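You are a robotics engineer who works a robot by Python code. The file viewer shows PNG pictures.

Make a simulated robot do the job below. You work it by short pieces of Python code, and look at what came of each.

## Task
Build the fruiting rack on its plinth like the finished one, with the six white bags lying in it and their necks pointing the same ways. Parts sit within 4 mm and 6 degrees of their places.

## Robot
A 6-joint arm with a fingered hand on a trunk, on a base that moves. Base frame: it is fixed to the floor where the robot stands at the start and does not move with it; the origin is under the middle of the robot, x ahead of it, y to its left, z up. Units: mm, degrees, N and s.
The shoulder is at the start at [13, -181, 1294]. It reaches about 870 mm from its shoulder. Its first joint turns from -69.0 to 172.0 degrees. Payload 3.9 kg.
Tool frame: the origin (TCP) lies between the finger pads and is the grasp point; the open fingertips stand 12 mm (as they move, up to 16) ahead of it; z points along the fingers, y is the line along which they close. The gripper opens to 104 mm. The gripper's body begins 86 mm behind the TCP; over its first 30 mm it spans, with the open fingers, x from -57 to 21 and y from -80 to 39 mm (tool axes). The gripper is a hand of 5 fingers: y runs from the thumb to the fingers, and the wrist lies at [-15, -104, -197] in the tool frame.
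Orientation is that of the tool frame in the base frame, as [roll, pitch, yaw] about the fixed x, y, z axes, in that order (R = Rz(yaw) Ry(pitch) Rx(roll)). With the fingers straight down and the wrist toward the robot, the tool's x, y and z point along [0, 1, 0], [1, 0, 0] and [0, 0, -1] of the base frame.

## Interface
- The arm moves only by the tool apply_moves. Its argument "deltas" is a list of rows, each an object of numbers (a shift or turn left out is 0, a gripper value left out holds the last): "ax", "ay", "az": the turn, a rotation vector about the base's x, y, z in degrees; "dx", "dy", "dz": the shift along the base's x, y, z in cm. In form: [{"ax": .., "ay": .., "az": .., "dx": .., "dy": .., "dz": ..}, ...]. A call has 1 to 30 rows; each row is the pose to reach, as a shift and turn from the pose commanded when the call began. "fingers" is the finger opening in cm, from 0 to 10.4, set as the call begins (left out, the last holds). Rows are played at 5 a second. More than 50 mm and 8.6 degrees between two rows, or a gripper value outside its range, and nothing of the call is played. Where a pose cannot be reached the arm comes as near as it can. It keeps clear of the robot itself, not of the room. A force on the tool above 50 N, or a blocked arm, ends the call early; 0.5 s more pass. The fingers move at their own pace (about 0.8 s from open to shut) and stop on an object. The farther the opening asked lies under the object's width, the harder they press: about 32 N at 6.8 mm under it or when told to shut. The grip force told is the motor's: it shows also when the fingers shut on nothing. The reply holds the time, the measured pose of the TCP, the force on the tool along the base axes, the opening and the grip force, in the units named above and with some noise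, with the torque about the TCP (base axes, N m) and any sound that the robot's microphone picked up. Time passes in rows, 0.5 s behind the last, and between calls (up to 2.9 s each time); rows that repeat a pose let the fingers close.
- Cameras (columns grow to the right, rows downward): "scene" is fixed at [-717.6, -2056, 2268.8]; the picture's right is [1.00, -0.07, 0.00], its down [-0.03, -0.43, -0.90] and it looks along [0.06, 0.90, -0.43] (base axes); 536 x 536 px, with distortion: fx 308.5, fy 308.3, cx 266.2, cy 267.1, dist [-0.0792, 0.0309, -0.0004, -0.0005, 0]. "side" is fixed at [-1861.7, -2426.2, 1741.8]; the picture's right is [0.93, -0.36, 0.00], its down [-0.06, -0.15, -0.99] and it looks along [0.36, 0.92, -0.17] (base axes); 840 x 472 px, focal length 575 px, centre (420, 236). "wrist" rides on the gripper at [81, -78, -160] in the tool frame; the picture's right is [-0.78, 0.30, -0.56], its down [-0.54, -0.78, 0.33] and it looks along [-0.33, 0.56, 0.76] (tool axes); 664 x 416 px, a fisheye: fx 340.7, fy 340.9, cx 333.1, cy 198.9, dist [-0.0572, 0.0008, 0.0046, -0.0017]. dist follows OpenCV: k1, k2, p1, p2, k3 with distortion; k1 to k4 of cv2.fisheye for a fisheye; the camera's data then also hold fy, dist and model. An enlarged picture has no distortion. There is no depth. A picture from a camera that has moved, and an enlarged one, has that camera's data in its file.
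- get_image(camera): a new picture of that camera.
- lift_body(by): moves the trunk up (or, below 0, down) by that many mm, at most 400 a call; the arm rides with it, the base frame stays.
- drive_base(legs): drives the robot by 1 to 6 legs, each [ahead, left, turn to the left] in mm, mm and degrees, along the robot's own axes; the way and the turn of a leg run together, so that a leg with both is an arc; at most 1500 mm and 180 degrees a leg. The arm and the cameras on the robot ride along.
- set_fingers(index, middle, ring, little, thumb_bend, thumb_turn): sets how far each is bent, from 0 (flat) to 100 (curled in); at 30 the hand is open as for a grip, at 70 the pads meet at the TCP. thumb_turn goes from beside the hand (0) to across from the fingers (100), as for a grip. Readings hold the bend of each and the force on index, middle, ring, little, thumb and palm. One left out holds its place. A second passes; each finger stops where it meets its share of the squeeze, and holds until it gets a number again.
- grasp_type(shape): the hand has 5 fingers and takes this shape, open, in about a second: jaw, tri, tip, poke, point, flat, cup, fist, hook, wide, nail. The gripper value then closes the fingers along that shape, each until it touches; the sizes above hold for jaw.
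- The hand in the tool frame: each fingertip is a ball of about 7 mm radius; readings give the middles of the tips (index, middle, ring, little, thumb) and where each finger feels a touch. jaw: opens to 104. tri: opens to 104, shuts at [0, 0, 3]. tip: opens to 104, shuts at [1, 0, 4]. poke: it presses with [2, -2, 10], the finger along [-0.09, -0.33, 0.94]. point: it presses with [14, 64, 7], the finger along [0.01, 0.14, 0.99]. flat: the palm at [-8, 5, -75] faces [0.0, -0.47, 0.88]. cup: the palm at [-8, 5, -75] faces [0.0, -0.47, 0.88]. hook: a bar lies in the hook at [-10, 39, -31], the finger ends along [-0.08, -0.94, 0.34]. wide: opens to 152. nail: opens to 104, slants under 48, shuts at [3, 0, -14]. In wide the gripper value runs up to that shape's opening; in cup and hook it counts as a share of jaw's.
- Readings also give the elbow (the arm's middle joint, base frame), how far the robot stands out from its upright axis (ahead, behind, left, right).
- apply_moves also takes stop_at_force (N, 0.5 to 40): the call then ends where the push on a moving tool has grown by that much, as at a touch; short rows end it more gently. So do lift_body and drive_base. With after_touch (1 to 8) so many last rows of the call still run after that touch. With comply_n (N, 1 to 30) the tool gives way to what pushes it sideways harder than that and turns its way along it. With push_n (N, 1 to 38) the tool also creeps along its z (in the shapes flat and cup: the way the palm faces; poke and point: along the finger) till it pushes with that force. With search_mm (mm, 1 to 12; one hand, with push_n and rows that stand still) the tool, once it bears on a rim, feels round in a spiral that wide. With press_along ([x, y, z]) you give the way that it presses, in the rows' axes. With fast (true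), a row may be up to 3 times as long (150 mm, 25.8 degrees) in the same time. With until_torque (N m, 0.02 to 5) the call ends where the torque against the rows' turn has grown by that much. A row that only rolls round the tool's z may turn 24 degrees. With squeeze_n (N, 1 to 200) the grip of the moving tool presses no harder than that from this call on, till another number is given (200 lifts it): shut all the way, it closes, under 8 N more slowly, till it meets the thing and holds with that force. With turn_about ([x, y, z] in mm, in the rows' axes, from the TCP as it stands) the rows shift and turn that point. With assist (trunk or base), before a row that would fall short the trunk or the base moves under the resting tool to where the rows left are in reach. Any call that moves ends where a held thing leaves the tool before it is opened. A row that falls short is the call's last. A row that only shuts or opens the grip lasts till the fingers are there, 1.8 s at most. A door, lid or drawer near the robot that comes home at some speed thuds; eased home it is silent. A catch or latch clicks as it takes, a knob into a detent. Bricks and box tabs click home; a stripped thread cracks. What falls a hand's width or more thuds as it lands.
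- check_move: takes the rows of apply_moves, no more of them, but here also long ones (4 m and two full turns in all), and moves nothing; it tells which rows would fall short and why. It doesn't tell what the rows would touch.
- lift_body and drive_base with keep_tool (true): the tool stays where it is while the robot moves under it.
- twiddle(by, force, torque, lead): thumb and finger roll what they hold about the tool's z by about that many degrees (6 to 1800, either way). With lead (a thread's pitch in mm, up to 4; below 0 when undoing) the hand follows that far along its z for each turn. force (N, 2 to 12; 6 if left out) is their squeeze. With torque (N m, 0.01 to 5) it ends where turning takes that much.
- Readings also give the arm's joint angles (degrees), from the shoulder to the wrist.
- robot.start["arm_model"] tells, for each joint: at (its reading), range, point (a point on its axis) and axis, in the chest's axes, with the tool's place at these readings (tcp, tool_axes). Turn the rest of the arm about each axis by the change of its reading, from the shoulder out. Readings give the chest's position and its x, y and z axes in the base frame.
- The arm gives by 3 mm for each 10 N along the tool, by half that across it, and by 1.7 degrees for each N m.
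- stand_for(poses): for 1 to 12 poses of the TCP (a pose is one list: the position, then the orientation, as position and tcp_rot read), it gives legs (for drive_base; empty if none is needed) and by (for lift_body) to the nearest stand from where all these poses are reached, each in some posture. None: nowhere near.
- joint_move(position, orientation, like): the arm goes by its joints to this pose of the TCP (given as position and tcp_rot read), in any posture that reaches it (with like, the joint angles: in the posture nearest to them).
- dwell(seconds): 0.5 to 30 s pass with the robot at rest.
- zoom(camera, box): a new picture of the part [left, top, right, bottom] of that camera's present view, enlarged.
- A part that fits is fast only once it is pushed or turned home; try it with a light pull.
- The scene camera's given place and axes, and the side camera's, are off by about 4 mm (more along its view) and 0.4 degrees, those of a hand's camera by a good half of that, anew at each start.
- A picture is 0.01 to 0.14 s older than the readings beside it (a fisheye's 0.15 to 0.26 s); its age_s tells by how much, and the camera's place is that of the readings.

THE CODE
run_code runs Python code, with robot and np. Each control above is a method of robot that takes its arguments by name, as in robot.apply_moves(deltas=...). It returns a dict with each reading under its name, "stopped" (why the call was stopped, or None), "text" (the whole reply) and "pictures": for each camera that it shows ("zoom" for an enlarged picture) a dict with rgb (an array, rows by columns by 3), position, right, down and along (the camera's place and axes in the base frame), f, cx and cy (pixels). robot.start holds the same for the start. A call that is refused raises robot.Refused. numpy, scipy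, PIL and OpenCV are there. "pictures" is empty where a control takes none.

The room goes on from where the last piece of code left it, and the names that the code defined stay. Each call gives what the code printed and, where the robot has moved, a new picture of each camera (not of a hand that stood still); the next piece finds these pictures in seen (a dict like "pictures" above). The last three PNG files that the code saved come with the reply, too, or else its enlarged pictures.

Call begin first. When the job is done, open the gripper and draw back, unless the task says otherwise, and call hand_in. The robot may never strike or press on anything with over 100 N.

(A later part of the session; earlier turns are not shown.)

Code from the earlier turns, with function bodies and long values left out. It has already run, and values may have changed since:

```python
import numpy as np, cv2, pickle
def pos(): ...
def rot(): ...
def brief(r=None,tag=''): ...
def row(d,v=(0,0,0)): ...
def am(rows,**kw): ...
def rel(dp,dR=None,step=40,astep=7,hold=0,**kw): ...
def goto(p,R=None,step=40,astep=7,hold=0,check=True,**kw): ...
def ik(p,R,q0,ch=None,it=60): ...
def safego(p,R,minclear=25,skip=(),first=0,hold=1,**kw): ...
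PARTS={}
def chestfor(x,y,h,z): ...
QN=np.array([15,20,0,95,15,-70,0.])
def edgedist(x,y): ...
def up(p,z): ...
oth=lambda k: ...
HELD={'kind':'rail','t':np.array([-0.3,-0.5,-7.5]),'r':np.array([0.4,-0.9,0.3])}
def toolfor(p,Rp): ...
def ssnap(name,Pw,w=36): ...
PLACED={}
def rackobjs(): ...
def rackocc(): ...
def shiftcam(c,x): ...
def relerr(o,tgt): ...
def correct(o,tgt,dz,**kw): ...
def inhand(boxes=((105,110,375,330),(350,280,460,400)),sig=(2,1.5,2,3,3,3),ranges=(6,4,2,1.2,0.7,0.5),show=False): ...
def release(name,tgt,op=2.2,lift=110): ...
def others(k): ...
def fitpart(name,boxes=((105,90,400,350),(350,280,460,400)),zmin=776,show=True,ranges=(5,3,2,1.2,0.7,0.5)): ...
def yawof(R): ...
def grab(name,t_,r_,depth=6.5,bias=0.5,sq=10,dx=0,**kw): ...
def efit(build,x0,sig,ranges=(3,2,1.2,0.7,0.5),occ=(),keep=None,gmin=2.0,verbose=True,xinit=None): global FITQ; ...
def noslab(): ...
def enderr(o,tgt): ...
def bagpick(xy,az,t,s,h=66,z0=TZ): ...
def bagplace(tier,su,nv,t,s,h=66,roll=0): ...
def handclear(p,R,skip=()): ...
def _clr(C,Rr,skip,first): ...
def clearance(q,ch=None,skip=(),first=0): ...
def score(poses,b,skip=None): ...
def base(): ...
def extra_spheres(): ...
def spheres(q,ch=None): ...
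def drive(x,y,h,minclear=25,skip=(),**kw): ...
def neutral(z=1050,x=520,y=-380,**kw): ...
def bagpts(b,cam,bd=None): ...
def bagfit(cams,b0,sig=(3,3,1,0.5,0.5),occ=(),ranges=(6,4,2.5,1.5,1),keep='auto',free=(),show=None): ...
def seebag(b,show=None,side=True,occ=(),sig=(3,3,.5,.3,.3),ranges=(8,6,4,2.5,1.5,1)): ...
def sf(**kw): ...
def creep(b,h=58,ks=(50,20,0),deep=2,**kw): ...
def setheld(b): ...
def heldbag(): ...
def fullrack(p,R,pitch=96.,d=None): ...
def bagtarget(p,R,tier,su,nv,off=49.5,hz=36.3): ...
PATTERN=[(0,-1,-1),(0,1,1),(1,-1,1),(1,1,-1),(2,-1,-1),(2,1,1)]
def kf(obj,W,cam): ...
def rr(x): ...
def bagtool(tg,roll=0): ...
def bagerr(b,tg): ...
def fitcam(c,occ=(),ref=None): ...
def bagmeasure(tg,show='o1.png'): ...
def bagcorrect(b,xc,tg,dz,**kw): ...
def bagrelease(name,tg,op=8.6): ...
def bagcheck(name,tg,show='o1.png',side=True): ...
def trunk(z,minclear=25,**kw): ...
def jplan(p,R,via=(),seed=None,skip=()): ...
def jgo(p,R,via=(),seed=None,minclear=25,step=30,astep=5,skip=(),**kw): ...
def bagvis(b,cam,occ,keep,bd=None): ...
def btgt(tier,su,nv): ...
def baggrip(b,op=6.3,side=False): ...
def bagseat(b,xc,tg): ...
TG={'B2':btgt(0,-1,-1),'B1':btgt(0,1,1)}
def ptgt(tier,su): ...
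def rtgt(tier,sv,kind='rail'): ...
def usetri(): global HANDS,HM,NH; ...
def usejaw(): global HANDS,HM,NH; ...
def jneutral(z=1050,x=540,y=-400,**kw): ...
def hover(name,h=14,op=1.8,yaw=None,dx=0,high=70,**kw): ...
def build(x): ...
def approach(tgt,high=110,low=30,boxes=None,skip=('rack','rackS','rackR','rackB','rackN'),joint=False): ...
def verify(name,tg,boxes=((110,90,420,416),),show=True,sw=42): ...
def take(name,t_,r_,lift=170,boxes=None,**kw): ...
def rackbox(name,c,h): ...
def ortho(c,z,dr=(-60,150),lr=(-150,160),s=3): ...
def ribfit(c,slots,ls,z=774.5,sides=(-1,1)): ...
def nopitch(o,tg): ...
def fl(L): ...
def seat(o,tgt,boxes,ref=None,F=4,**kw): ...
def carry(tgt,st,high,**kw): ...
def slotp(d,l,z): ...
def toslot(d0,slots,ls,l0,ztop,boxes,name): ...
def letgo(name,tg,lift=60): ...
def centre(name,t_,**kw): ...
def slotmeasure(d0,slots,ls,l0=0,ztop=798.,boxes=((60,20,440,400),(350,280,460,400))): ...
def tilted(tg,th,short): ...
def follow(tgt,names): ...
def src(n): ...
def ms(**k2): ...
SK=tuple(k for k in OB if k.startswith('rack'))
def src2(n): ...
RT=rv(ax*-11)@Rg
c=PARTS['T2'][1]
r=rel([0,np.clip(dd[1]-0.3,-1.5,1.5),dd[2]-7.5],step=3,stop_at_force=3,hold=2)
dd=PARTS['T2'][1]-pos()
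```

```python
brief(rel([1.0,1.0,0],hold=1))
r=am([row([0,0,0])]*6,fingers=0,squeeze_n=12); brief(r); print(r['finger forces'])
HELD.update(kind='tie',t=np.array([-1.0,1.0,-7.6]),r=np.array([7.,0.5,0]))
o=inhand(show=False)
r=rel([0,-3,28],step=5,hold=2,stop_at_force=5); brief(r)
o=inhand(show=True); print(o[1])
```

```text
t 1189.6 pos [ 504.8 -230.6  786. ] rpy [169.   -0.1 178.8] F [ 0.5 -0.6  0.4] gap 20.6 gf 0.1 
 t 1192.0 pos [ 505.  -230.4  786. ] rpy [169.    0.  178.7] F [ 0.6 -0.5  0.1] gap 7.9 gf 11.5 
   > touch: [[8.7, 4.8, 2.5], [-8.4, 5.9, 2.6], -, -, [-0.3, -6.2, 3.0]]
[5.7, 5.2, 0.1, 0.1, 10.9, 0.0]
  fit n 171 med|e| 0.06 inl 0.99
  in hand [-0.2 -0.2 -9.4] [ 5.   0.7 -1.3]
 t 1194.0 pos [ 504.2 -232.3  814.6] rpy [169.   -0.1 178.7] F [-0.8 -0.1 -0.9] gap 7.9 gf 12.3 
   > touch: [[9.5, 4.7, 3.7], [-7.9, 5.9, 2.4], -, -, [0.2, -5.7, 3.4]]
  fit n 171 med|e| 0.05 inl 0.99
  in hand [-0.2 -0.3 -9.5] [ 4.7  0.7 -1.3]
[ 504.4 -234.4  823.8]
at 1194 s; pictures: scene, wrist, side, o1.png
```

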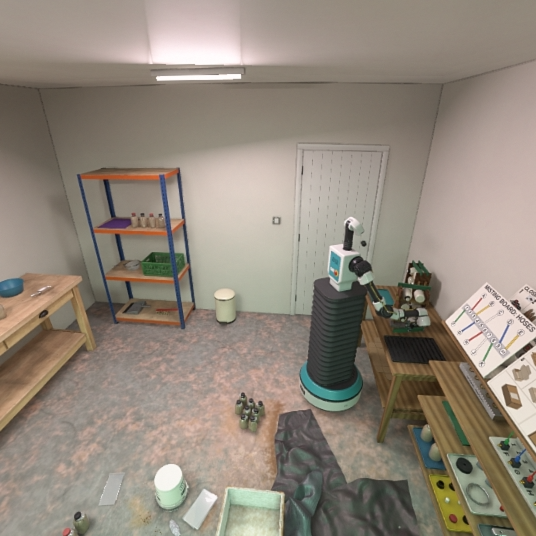

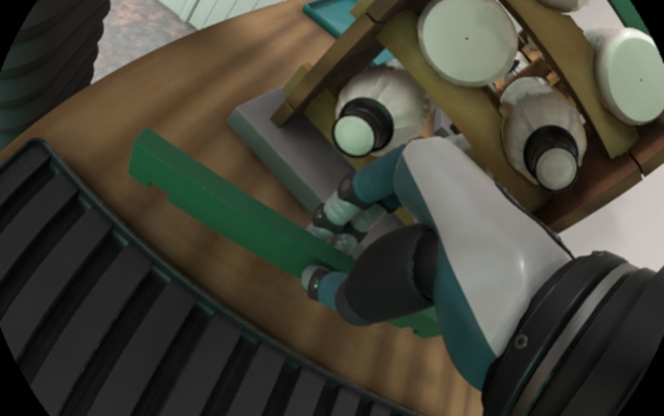

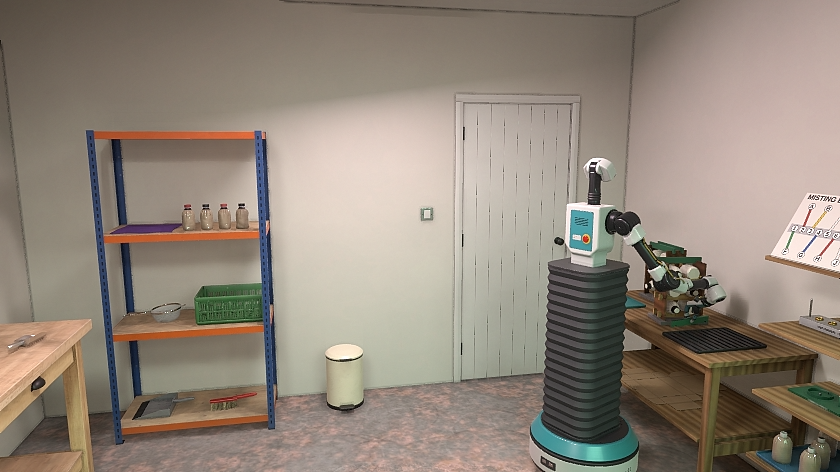

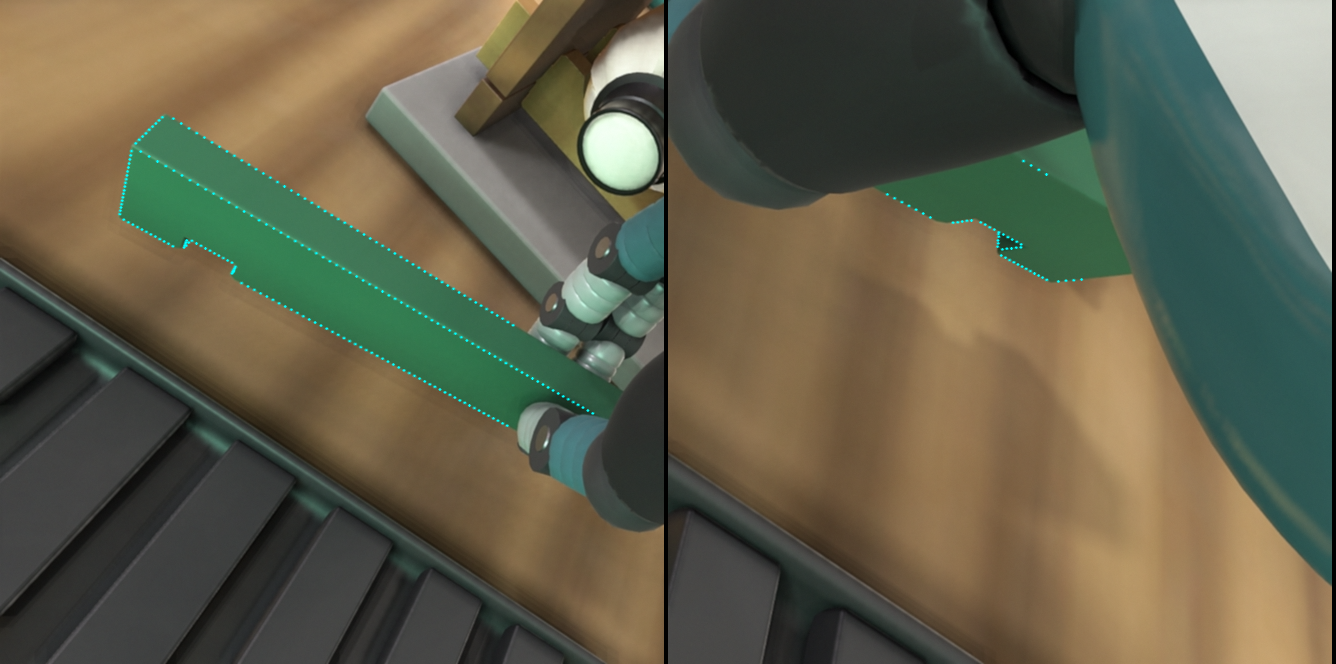

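```python
PARTS.pop('T2',None)
r=goto(np.array([505,-258,842.]),RT,step=8,stop_at_force=5); brief(r); assert not r['stopped']
safego(np.array([505,-295,880.]),RT,step=15,minclear=20,hold=0)
safego(np.array([505,-330,980.]),RT,step=25,hold=0)
safego(np.array([505,-330,1120.]),RT,step=30,hold=1)
tgt=rtgt(3,-1,'tie')
pl=[toolfor(up(tgt[1],h),tgt[2]) for h in (72,34,0)]
for st in [(-2,-50,30,1350),(-2,-50,25,1350),(-40,-20,28,1350),(-75,0,30,1350),(-134,-50,38,1350),(0,9,20,1350),(0,9,25,1350)]:
    print(st,round(score(pl,st,skip=()),1))
```

```text
t 1196.0 pos [ 505.1 -258.9  841.9] rpy [169.    0.  178.8] F [-0.8  0.1 -0.6] gap 7.9 gf 12.6 
   > touch: [[9.2, 6.3, 2.8], [-7.7, 6.5, 3.3], -, -, [-0.4, -6.3, 2.8]]
path True [ 15.7  39.5   0.   73.3  85.7 -87.2 -84. ] 28 0.26 (53.0, 'tray', 34)
 t 1197.4 pos [ 503.9 -295.7  879.8] rpy [168.9   0.  178.2] F [ 1.   0.7 -0.3] gap 7.9 gf 12.4 
   > touch: [[9.1, 6.5, 3.5], [-8.7, 5.6, 3.2], -, -, [-0.1, -6.3, 3.2]]
path True [ 13.8  53.5   0.   83.8  99.3 -88.3 -74.8] 27 0.24 (89.0, 'rackn3', 4)
 t 1198.8 pos [ 506.4 -327.6  979.2] rpy [169.    0.  178.7] F [ 0.1 -1.3 -1.2] gap 7.9 gf 11.7 
   > touch: [[8.9, 7.0, 3.1], [-8.3, 5.6, 3.5], -, -, [0.7, -5.6, 3.4]]
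path True [ 19.6  67.2   0.   93.4 112.7 -90.1 -61.5] 25 0.19 (115.0, 'rackn4', 4)
 t 1200.8 pos [ 504.5 -331.8 1120.1] rpy [169.    0.  178.7] F [ 1.   0.  -0.8] gap 7.9 gf 12.3 
   > touch: [[8.7, 5.4, 3.2], [-8.4, 5.2, 2.8], -, -, [0.9, -6.3, 3.4]]
(-2, -50, 30, 1350) -18.7
(-2, -50, 25, 1350) -18.7
(-40, -20, 28, 1350) -18.7
(-75, 0, 30, 1350) -18.7
(-134, -50, 38, 1350) -18.7
(0, 9, 20, 1350) -18.7
(0, 9, 25, 1350) -18.7
at 1201 s; pictures: scene, wrist, side
```

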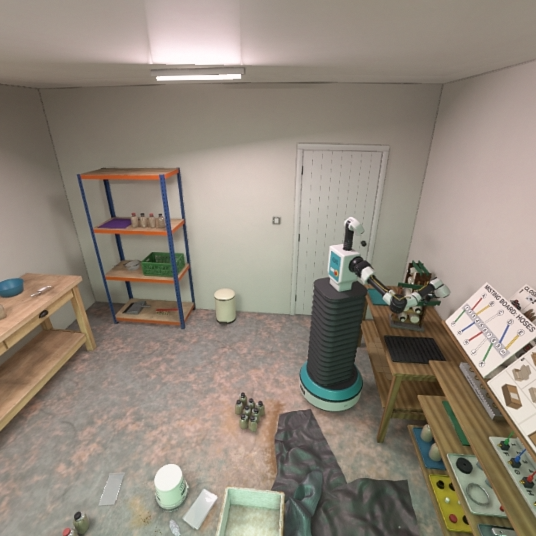

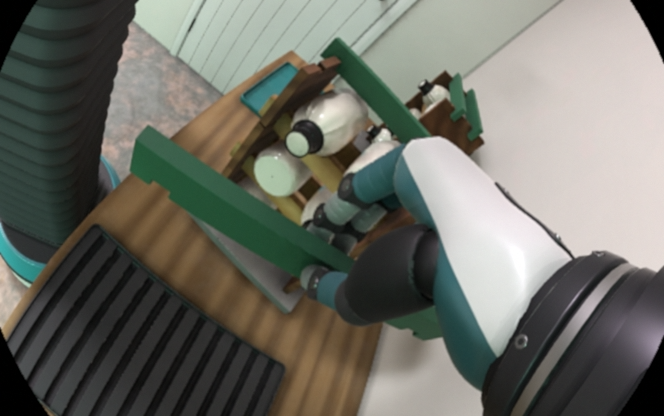

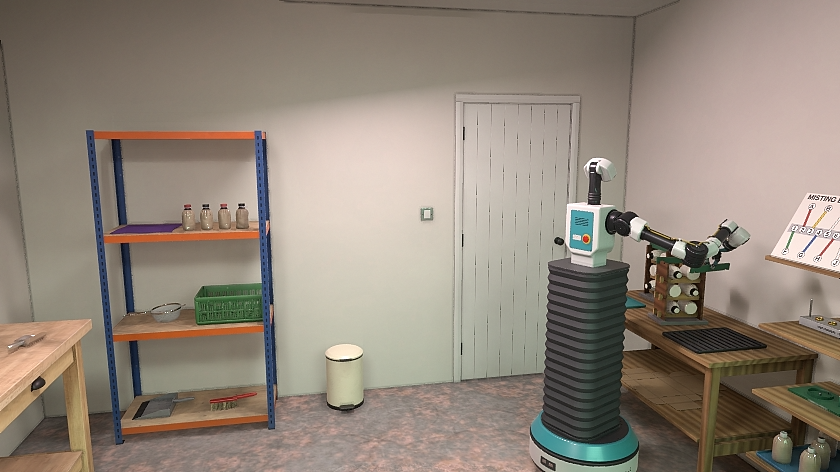

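```python
for st in [(-2,-50,30,1350),(-2,-50,25,1350),(-40,-20,28,1350),(-75,0,30,1350),(-134,-50,38,1350),(0,9,20,1350),(0,9,25,1350),(-60,-50,30,1350)]:
    ch=chestfor(*st); q,ok,sv=ik(*pl[2],QN,ch,it=40)
    print(st,round(score(pl,st,skip=SK),1),q,round(sv,2),edgedist(*st[:2]))
print(handclear(*pl[2],skip=('rackT',)))
```

```text
(-2, -50, 30, 1350) 13.3 [  7.9  63.1   0.  119.   77.5 -67.9 -11.8] 0.15 319.76840102692006
(-2, -50, 25, 1350) 20.7 [ 20.3  42.8   0.  115.4  67.7 -87.1 -17.9] 0.25 319.76840102692006
(-40, -20, 28, 1350) 22.0 [ 18.3  54.4   0.  107.8  77.  -78.3 -22.2] 0.22 362.2798142392466
(-75, 0, 30, 1350) 21.7 [ 20.3  57.7   0.   99.1  80.9 -77.1 -28.2] 0.21 400.14922324865654
(-134, -50, 38, 1350) 22.1 [ 24.8  57.6   0.   88.7  78.2 -76.9 -30. ] 0.22 449.8812589466487
(0, 9, 20, 1350) 20.3 [ 22.   44.6   0.  111.4  73.1 -87.7 -24.5] 0.26 327.7378674830775
(0, 9, 25, 1350) 14.8 [  9.8  63.8   0.  114.9  83.7 -69.4 -20.4] 0.16 327.7378674830775
(-60, -50, 30, 1350) 24.6 [ 23.   48.6   0.  104.3  71.5 -82.6 -22.5] 0.25 376.93920223407355
(17.0, 'rackB2', 0)
at 1201 s; pictures: none, as the robot has not moved
```

```python
st=(-60,-50,30)
safego(np.array([505,-330,1178.]),RT,step=30,hold=0)
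p_,R_=carry(tgt,st,72); print(p_)
jgo(p_,R_,minclear=15)
drive(*st,minclear=15)
approach(tgt,high=65,low=34,skip=SK)
robot.dwell(seconds=0.5)
tf=follow(tgt,('P1L','P1R'))
o,e=ms()
```

```text
path True [ 27.   68.8   0.   94.  115.  -94.9 -55.7] 20 0.18 (135.0, 'rackP2f', 28)
 t 1201.7 pos [ 507.2 -327.3 1178.9] rpy [169.    0.  178.7] F [ 0.  -0.5  0.9] gap 7.9 gf 11.5 
   > touch: [[8.9, 5.3, 3.3], [-8.3, 6.6, 2.9], -, -, [1.1, -6.0, 3.0]]
[ 578.  -269.8 1174.4]
jplan [ 33.3  49.1   0.  105.   73.6 -92.7 -17.8] clear (97.0, 'rackT', 34) sv [0.2 0.2 0.2 0.2 0.2 0.2 0.2 0.2 0.2 0.2]
 t 1203.8 pos [ 579.3 -274.5 1170. ] rpy [175.1   0.5 143.9] F [-0.8 -0.3 -0.4] gap 7.8 gf 11.9 
   > touch: [[8.5, 5.5, 3.3], [-7.8, 5.7, 4.1], -, -, [0.9, -6.3, 3.6]]
[ 33.   49.3   0.  105.1  73.6 -92.2 -17.5]
drive ((32.0, 'rackT', 34), 'turn first')
 t 1206.4 pos [ 555.  -119.5 1170.8] rpy [174.9   0.5 158.6] F [-1.2  1.5  0. ] gap 7.8 gf 12.1 
   > touch: [[9.1, 6.1, 3.2], [-7.7, 5.5, 2.9], -, -, [1.7, -6.0, 3.2]]
base [-61.9, -48.7, 29.6]
path True [ 32.2  49.2   0.  104.6  73.5 -91.6 -18.5] 23 0.24 (26.0, 'rackT', 34)
 t 1207.7 pos [ 556.1 -115.5 1168.3] rpy [175.5   0.4 158.6] F [ 0.   0.8 -0.4] gap 6.5 gf 11.6 
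   > touch: [[9.5, 7.0, 4.1], [-7.9, 5.8, 3.2], -, -, [1.1, -6.2, 2.6]]
  fit n 173 med|e| 0.05 inl 0.98
  in hand [ 0.4  0.5 -9. ] [ 5.2 -0.   1.5]
path True [ 29.   49.2   0.  102.9  75.2 -88.5 -23.2] 26 0.25 (204.0, 'wall', 28)
 t 1208.8 pos [ 554.4 -116.6 1137.4] rpy [174.6   0.1 161.7] F [-0.9 -0.8  0. ] gap 6.6 gf 12.1 
   > touch: [[9.5, 5.9, 3.9], [-8.6, 6.2, 2.5], -, -, [0.3, -6.2, 3.0]]
follow [ 0.2 -0.3  0. ]
  fit n 172 med|e| 0.05 inl 0.98
  fit n 1162 med|e| 0.23 inl 0.67
  wrist only [ 0.8  2.4 35.4] [-0.6 -0.1  1.7]
  in hand [-0.2  0.1 -9.5] [5.1 0.3 0.1] camoff [-1.2 -1.3  0.4  0.2 -0.2  0.2] side [0. 0. 0.]
  ERR shift [ 0.8  2.4 35.4] turn [-0.6 -0.1  1.7]
  ends [ 0.8  5.1 35.7  0.9 -1.  35.2]
at 1209 s; pictures: scene, wrist, side, o1.png
```

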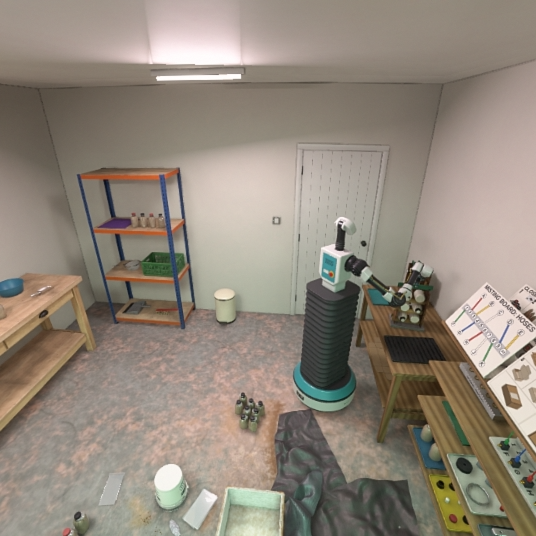

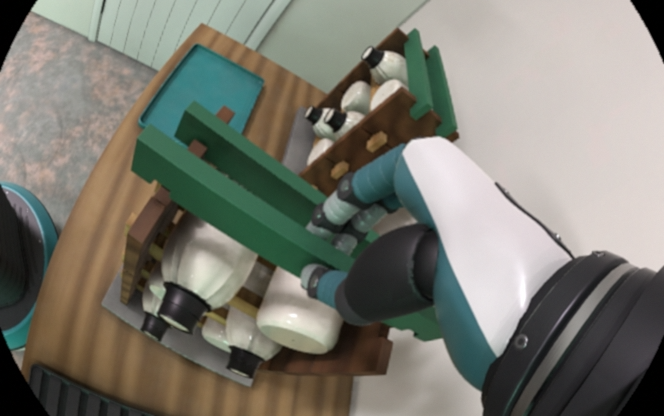

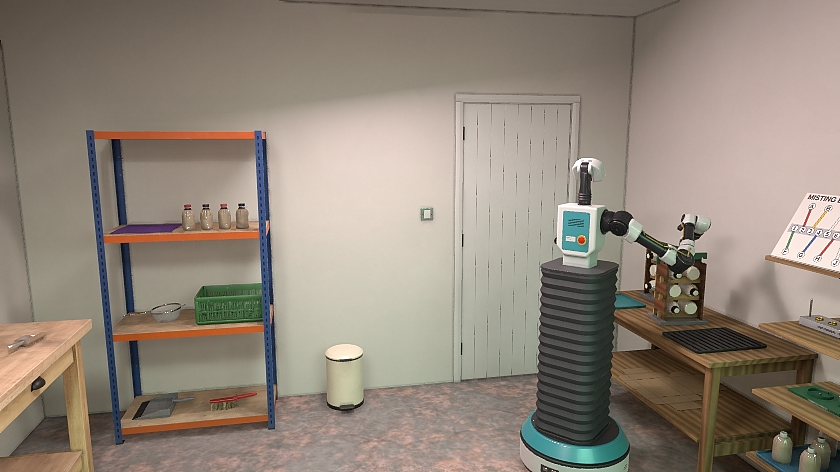

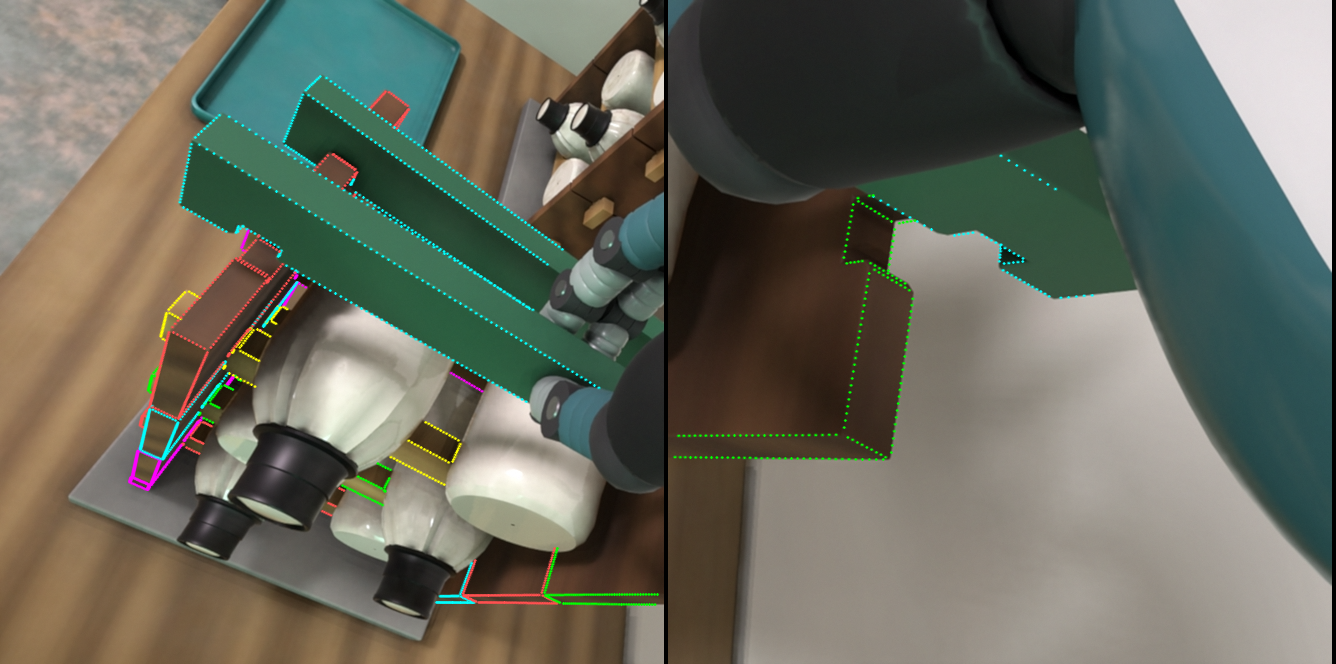

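```python
for it in range(4):
    correct(o,tf,20,step=3,astep=0.5,stop_at_force=5 if it else None)
    o,e=ms(show=False)
    if np.abs(e[:,:2]).max()<1.2 and abs(relerr(o,tf)[1][0])<1.2: break
r=correct(o,tf,11.5,step=1.5,astep=0.4,stop_at_force=3,hold=2)
o,e=ms()
```

```text
t 1211.0 pos [ 556.2 -114.6 1121.3] rpy [175.3   0.3 160. ] F [ 0.2 -0.9 -1. ] gap 6.6 gf 11.7 
   > touch: [[10.0, 5.8, 4.5], [-9.6, 6.1, 3.5], -, -, [1.3, -6.2, 2.7]]
  fit n 172 med|e| 0.07 inl 0.97
  fit n 1145 med|e| 0.23 inl 0.67
  wrist only [-0.7 -1.4 19.4] [ 0.2 -0.1  0.1]
  in hand [-0.3 -0.1 -9.7] [5.  0.4 0.1] camoff [-0.4 -0.2  0.3  0.1 -0.1  0.2] side [0. 0. 0.]
  ERR shift [-0.7 -1.4 19.4] turn [ 0.2 -0.1  0.1]
  ends [-0.7 -1.1 19.6 -0.7 -1.6 19.3]
 t 1211.8 pos [ 556.1 -115.  1120.9] rpy [175.3   0.3 160. ] F [-0.5  0.7 -0.8] gap 6.6 gf 12.1 
   > touch: [[10.2, 6.2, 3.8], [-9.3, 5.8, 2.9], -, -, [0.3, -6.3, 3.5]]
  fit n 173 med|e| 0.05 inl 0.98
  fit n 1135 med|e| 0.23 inl 0.68
  wrist only [-0.6 -0.2 19.5] [ 0.1 -0.1  0.1]
  in hand [-0.4 -0.1 -9.7] [5.  0.5 0.1] camoff [-0.9 -0.8  0.7  0.1 -0.1  0.2] side [0. 0. 0.]
  ERR shift [-0.6 -0.2 19.5] turn [ 0.1 -0.1  0.1]
  ends [-0.5  0.1 19.6 -0.5 -0.4 19.3]
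 t 1213.6 pos [ 554.1 -115.2 1112.3] rpy [175.3   0.7 159.4] F [ 0.6 -0.2 -0.5] gap 6.6 gf 12.0 
   > touch: [[10.9, 5.6, 3.8], [-8.8, 6.1, 3.3], -, -, [0.3, -5.4, 3.8]]
  fit n 169 med|e| 0.05 inl 0.99
  fit n 1142 med|e| 0.23 inl 0.68
  wrist only [ 0.4  0.2 11.1] [0.1 0.1 0.2]
  in hand [-0.3 -0.  -9.6] [ 5.1  0.7 -0.5] camoff [ 0.1 -0.8  1.1  0.3 -0.2  0.3] side [0. 0. 0.]
  ERR shift [ 0.4  0.2 11.1] turn [0.1 0.1 0.2]
  ends [ 0.4  0.7 11.   0.4 -0.2 11.2]
at 1214 s; pictures: scene, wrist, side, o1.png
```

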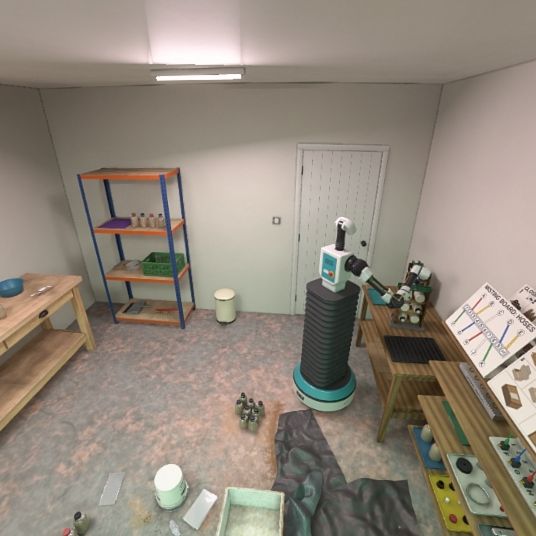

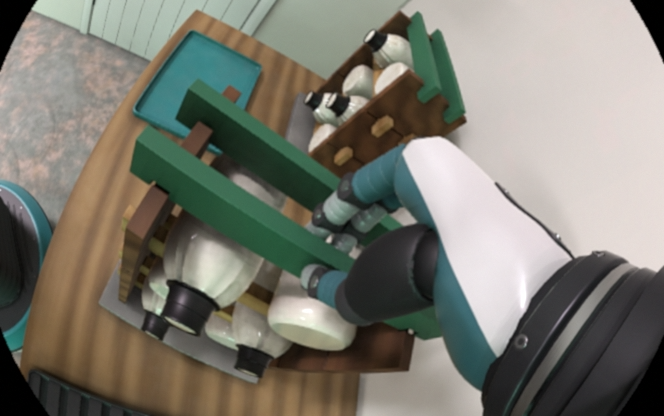

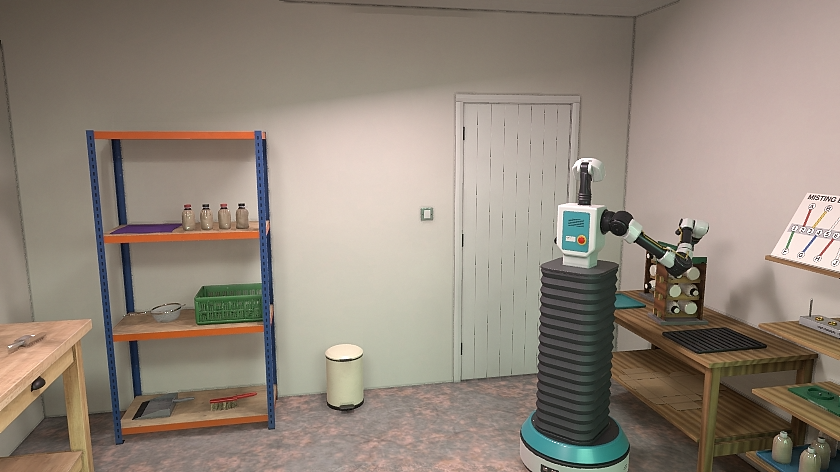

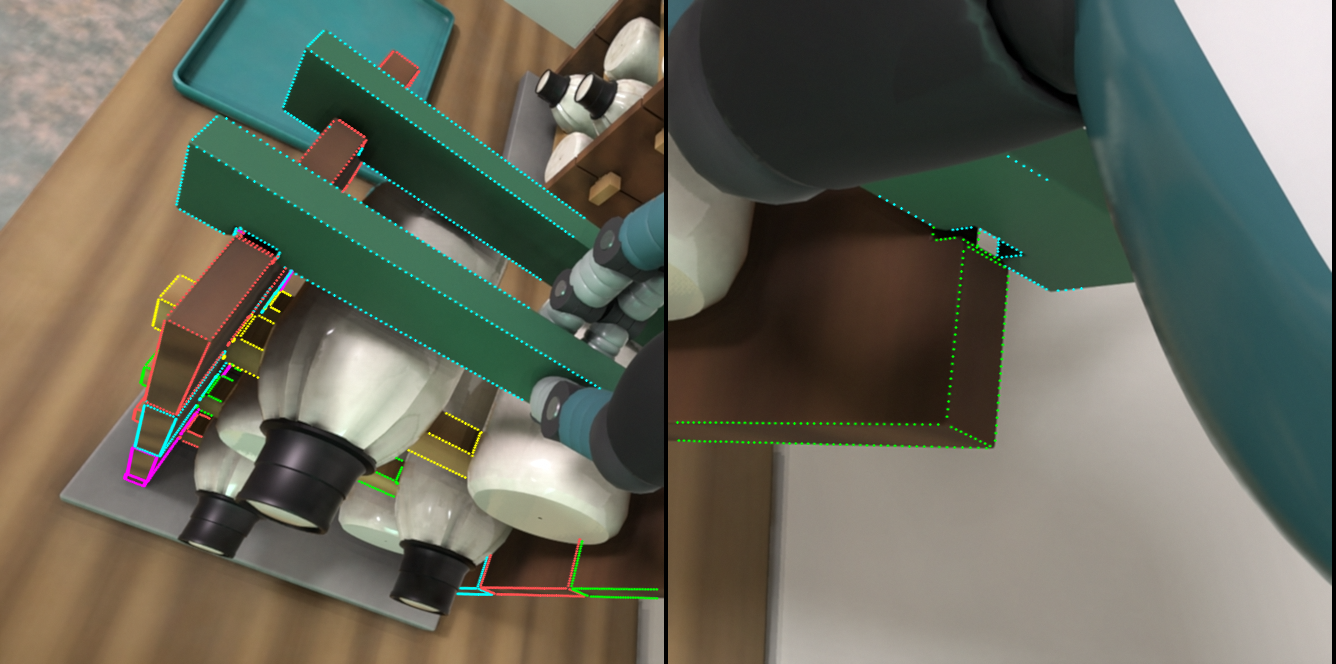

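```python
brief(rel([0,0,-(e[:,2].mean()+2.5)],step=1.5,stop_at_force=4))
o,e=ms(wide=2,hsig=(.7,.7,.7,.5,.6,1.2))
```

```text
t 1216.5 pos [ 554.3 -114.2 1102.5] rpy [175.3   0.7 159.4] F [ 0.3 -0.6  0.7] gap 7.8 gf 12.5 STOP:stopped in row 10: the force on the tool changed by as much as was asked; the commanded pose now lies on the row's line, as far along as the tool got
   > touch: [[9.7, 5.6, 3.2], [-8.9, 6.8, 3.1], -, -, [-0.5, -5.4, 2.7]]
  fit n 138 med|e| 0.09 inl 0.99
  fit n 1113 med|e| 0.20 inl 0.77
  wrist only [-0.2  0.9  0.6] [-0.6 -0.4  0.3]
  in hand [-0.3  0.1 -9.4] [ 4.4  1.2 -0.5] camoff [ 0.2 -2.7  0.6  0.3 -0.1  0.3] side [0. 0. 0.]
  ERR shift [-0.2  0.9  0.6] turn [-0.6 -0.4  0.3]
  ends [ 0.   1.   1.4  0.   0.1 -0.1]
at 1216 s; pictures: scene, wrist, side, o1.png
```

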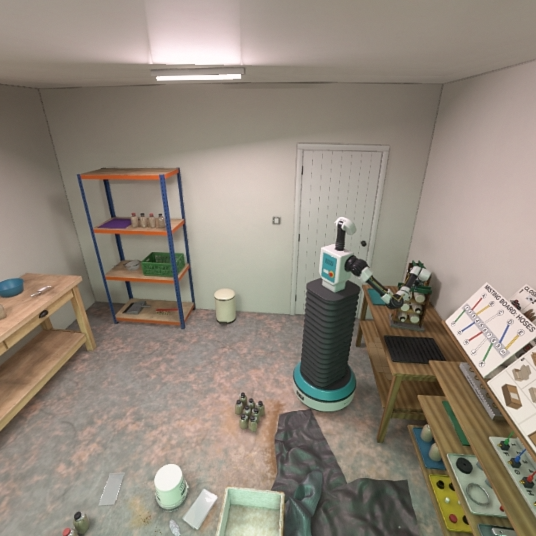

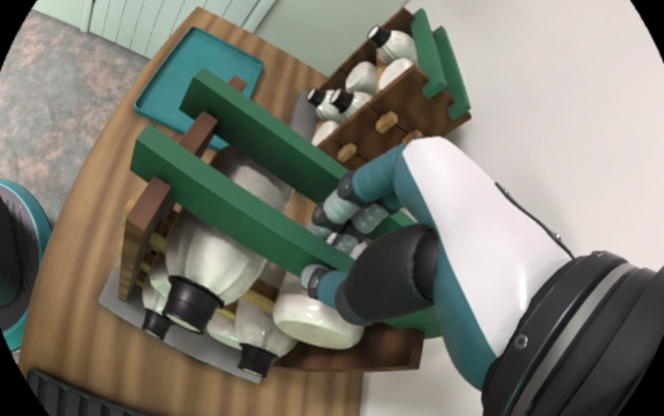

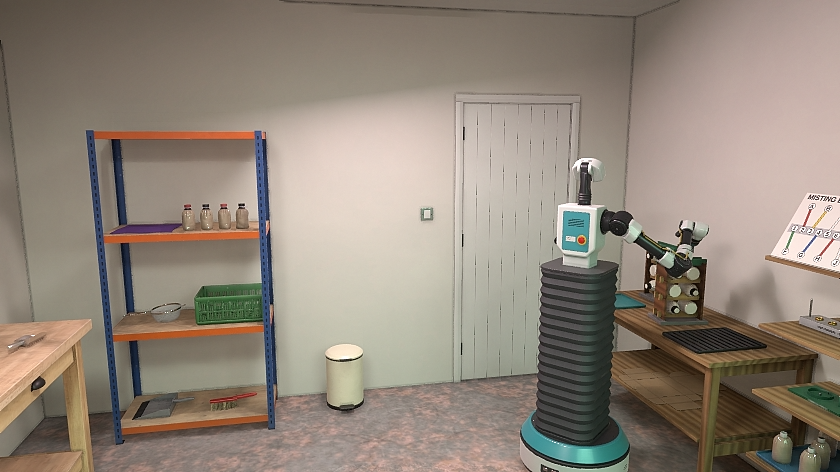

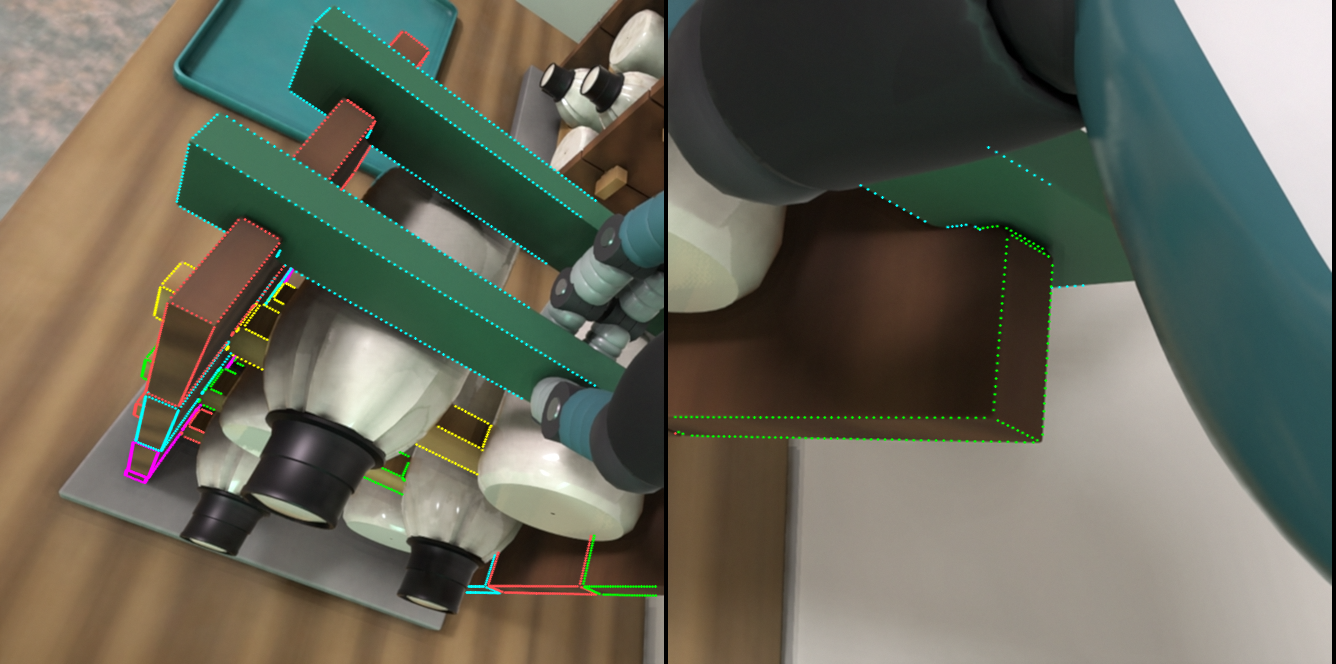

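```python
release('T2',tgt,lift=70); HELD['kind']=None; TG['T2']=tgt
robot.dwell(seconds=0.5)
verify('T2',tgt)
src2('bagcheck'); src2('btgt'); print(PATTERN); print(list(PLACED),list(TG))
```

```text
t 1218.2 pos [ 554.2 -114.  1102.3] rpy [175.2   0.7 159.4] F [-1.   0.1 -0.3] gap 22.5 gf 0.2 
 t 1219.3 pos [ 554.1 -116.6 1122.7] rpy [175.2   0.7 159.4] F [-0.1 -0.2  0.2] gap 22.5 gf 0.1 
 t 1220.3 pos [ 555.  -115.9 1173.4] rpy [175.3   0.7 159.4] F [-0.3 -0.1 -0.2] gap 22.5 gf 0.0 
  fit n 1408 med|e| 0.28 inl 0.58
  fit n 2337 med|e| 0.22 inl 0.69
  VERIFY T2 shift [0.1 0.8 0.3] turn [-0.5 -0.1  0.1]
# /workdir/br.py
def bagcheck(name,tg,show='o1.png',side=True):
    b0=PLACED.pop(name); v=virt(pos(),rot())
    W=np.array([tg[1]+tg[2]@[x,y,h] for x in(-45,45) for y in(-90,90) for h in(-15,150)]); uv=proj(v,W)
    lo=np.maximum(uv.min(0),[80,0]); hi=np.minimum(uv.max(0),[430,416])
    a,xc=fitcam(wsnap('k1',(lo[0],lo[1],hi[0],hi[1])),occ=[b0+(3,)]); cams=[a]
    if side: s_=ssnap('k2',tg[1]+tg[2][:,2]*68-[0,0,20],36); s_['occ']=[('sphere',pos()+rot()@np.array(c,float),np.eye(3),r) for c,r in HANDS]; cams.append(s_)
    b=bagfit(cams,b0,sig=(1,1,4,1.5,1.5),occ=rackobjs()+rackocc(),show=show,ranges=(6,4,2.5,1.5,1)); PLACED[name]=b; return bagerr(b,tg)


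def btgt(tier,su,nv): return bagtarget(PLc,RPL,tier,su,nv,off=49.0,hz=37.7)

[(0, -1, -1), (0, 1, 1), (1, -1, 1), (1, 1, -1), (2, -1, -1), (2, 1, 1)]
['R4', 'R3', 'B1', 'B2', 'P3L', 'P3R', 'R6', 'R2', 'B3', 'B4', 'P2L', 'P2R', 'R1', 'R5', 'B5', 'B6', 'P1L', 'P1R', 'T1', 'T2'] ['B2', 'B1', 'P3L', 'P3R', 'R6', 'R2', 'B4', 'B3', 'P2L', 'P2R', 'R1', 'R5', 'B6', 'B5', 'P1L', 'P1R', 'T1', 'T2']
at 1221 s; pictures: scene, wrist, side, o1.png
```

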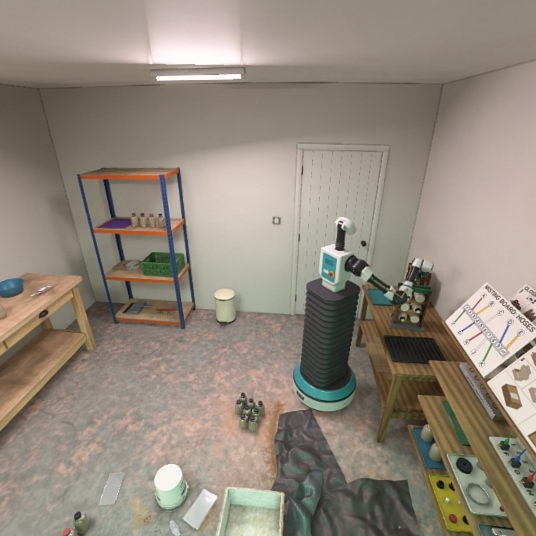

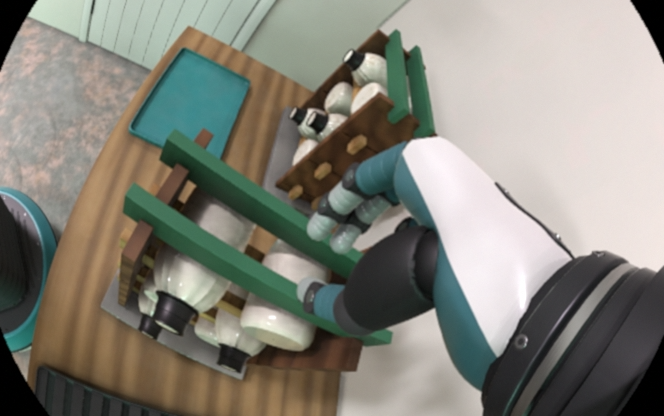

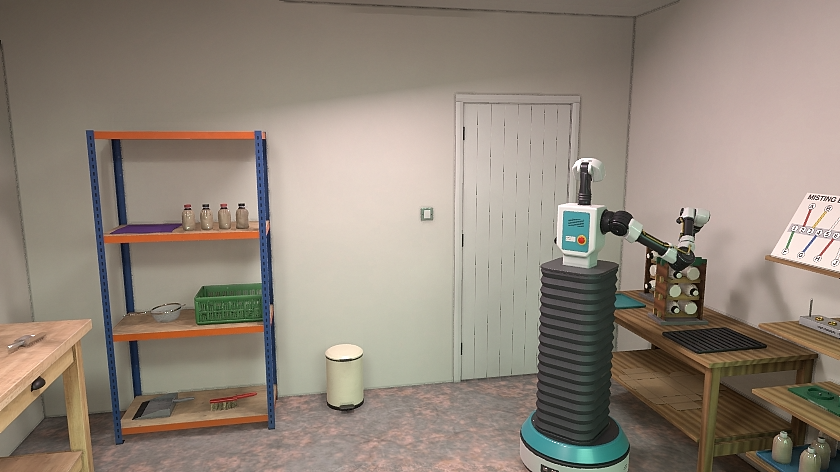

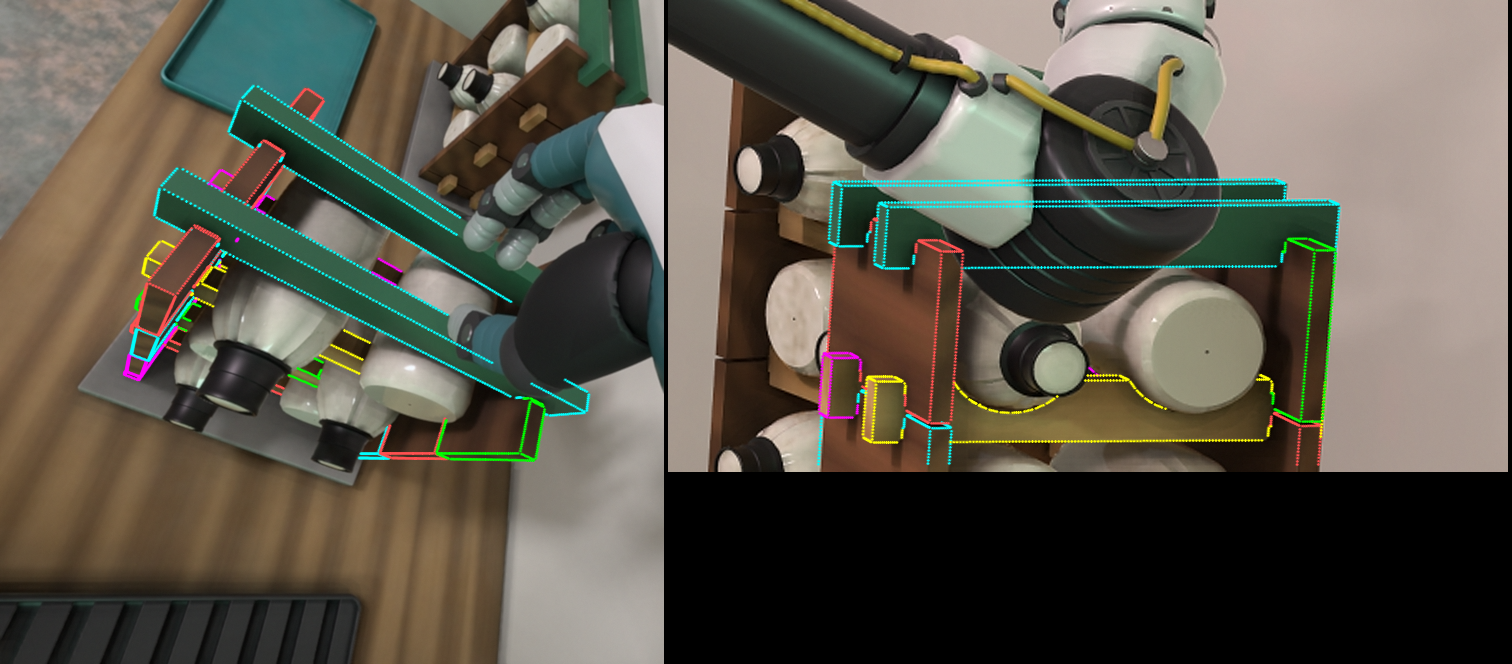

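```python
safego(up(pos(),35),rot(),skip=SK,step=20)
drive(-20,-50,15)
jgo(np.array([520,-400,1120.]),RT,minclear=25)
safego(np.array([560,-380,960.]),RT,step=30,hold=3)
robot.dwell(seconds=0.5)
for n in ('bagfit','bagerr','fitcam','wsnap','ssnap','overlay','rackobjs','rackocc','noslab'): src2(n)
```

```text
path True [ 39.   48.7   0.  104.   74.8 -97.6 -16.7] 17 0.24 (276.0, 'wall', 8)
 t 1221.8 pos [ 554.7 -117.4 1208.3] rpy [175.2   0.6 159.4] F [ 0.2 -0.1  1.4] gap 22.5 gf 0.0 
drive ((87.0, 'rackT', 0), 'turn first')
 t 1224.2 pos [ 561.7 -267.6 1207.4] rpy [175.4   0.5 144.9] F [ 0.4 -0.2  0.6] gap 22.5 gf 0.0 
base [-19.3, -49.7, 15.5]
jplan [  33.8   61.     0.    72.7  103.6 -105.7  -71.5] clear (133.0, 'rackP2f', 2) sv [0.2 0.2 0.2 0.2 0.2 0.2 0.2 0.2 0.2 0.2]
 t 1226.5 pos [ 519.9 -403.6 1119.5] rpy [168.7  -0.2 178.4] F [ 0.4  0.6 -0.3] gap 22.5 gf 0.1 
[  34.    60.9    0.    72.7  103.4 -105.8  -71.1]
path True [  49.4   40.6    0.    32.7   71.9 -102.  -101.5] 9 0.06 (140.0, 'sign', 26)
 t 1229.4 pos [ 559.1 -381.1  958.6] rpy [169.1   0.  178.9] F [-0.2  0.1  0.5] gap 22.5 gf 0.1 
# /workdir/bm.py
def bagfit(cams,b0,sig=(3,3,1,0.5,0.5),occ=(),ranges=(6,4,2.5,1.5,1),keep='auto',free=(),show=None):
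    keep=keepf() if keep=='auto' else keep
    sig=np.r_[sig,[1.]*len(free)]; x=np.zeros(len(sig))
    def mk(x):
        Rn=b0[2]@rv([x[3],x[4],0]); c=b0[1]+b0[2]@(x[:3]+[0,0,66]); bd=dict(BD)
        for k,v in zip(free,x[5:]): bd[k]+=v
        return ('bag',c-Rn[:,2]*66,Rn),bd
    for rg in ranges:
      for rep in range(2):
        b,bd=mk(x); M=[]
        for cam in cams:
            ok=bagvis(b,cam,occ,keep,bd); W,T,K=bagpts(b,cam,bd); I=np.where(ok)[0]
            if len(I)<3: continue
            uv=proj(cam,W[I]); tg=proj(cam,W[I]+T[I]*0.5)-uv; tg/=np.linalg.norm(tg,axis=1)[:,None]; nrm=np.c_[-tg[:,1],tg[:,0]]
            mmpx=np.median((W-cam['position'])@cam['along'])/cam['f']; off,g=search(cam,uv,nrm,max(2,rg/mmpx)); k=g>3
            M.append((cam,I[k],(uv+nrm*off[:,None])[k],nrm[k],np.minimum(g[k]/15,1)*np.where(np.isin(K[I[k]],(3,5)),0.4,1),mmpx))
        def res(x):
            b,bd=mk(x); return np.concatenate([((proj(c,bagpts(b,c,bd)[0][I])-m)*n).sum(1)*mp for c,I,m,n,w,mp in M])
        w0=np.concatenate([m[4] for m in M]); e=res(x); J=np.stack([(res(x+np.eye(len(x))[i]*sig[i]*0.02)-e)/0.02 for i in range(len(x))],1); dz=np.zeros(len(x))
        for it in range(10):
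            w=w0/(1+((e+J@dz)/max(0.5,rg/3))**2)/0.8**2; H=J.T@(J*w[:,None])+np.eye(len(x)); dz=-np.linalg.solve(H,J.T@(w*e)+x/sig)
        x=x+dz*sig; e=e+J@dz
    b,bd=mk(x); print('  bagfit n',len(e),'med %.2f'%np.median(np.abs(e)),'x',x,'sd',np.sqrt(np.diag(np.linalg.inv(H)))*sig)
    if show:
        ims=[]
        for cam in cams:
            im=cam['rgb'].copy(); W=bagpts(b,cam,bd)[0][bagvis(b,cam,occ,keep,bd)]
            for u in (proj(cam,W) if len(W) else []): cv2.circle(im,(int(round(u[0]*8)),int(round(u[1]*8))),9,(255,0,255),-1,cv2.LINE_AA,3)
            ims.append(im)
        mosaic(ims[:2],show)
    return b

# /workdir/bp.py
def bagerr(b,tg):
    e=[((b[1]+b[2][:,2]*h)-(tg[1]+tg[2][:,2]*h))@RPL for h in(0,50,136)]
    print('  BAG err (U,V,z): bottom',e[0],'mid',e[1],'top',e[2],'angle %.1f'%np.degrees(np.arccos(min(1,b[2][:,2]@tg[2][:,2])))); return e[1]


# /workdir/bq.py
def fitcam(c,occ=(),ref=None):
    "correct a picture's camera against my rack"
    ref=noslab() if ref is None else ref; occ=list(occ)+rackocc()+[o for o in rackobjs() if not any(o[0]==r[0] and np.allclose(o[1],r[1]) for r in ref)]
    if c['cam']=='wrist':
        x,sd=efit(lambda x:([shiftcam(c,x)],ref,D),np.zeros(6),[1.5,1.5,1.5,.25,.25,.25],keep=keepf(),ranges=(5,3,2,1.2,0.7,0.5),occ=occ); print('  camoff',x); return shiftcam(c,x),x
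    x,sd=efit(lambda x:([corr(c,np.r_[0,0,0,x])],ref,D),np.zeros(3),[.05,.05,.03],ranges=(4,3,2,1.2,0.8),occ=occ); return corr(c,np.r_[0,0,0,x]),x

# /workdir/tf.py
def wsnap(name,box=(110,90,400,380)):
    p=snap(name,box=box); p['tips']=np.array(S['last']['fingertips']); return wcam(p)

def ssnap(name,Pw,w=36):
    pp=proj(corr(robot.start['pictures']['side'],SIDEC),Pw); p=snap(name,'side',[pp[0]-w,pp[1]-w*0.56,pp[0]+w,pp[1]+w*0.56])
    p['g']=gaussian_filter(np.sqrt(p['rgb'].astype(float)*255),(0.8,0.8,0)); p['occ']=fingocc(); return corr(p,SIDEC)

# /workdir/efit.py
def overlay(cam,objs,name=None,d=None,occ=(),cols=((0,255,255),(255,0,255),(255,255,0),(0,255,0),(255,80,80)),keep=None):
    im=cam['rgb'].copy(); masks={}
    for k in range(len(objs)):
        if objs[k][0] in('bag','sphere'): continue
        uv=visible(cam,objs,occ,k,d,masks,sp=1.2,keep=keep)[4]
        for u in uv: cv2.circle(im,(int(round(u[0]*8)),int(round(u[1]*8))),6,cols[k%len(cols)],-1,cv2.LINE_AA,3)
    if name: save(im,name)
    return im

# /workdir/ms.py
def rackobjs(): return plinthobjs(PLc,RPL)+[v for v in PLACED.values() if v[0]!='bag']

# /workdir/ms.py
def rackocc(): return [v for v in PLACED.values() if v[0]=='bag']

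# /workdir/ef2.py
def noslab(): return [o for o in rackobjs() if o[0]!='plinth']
at 1230 s; pictures: scene, wrist, side
```

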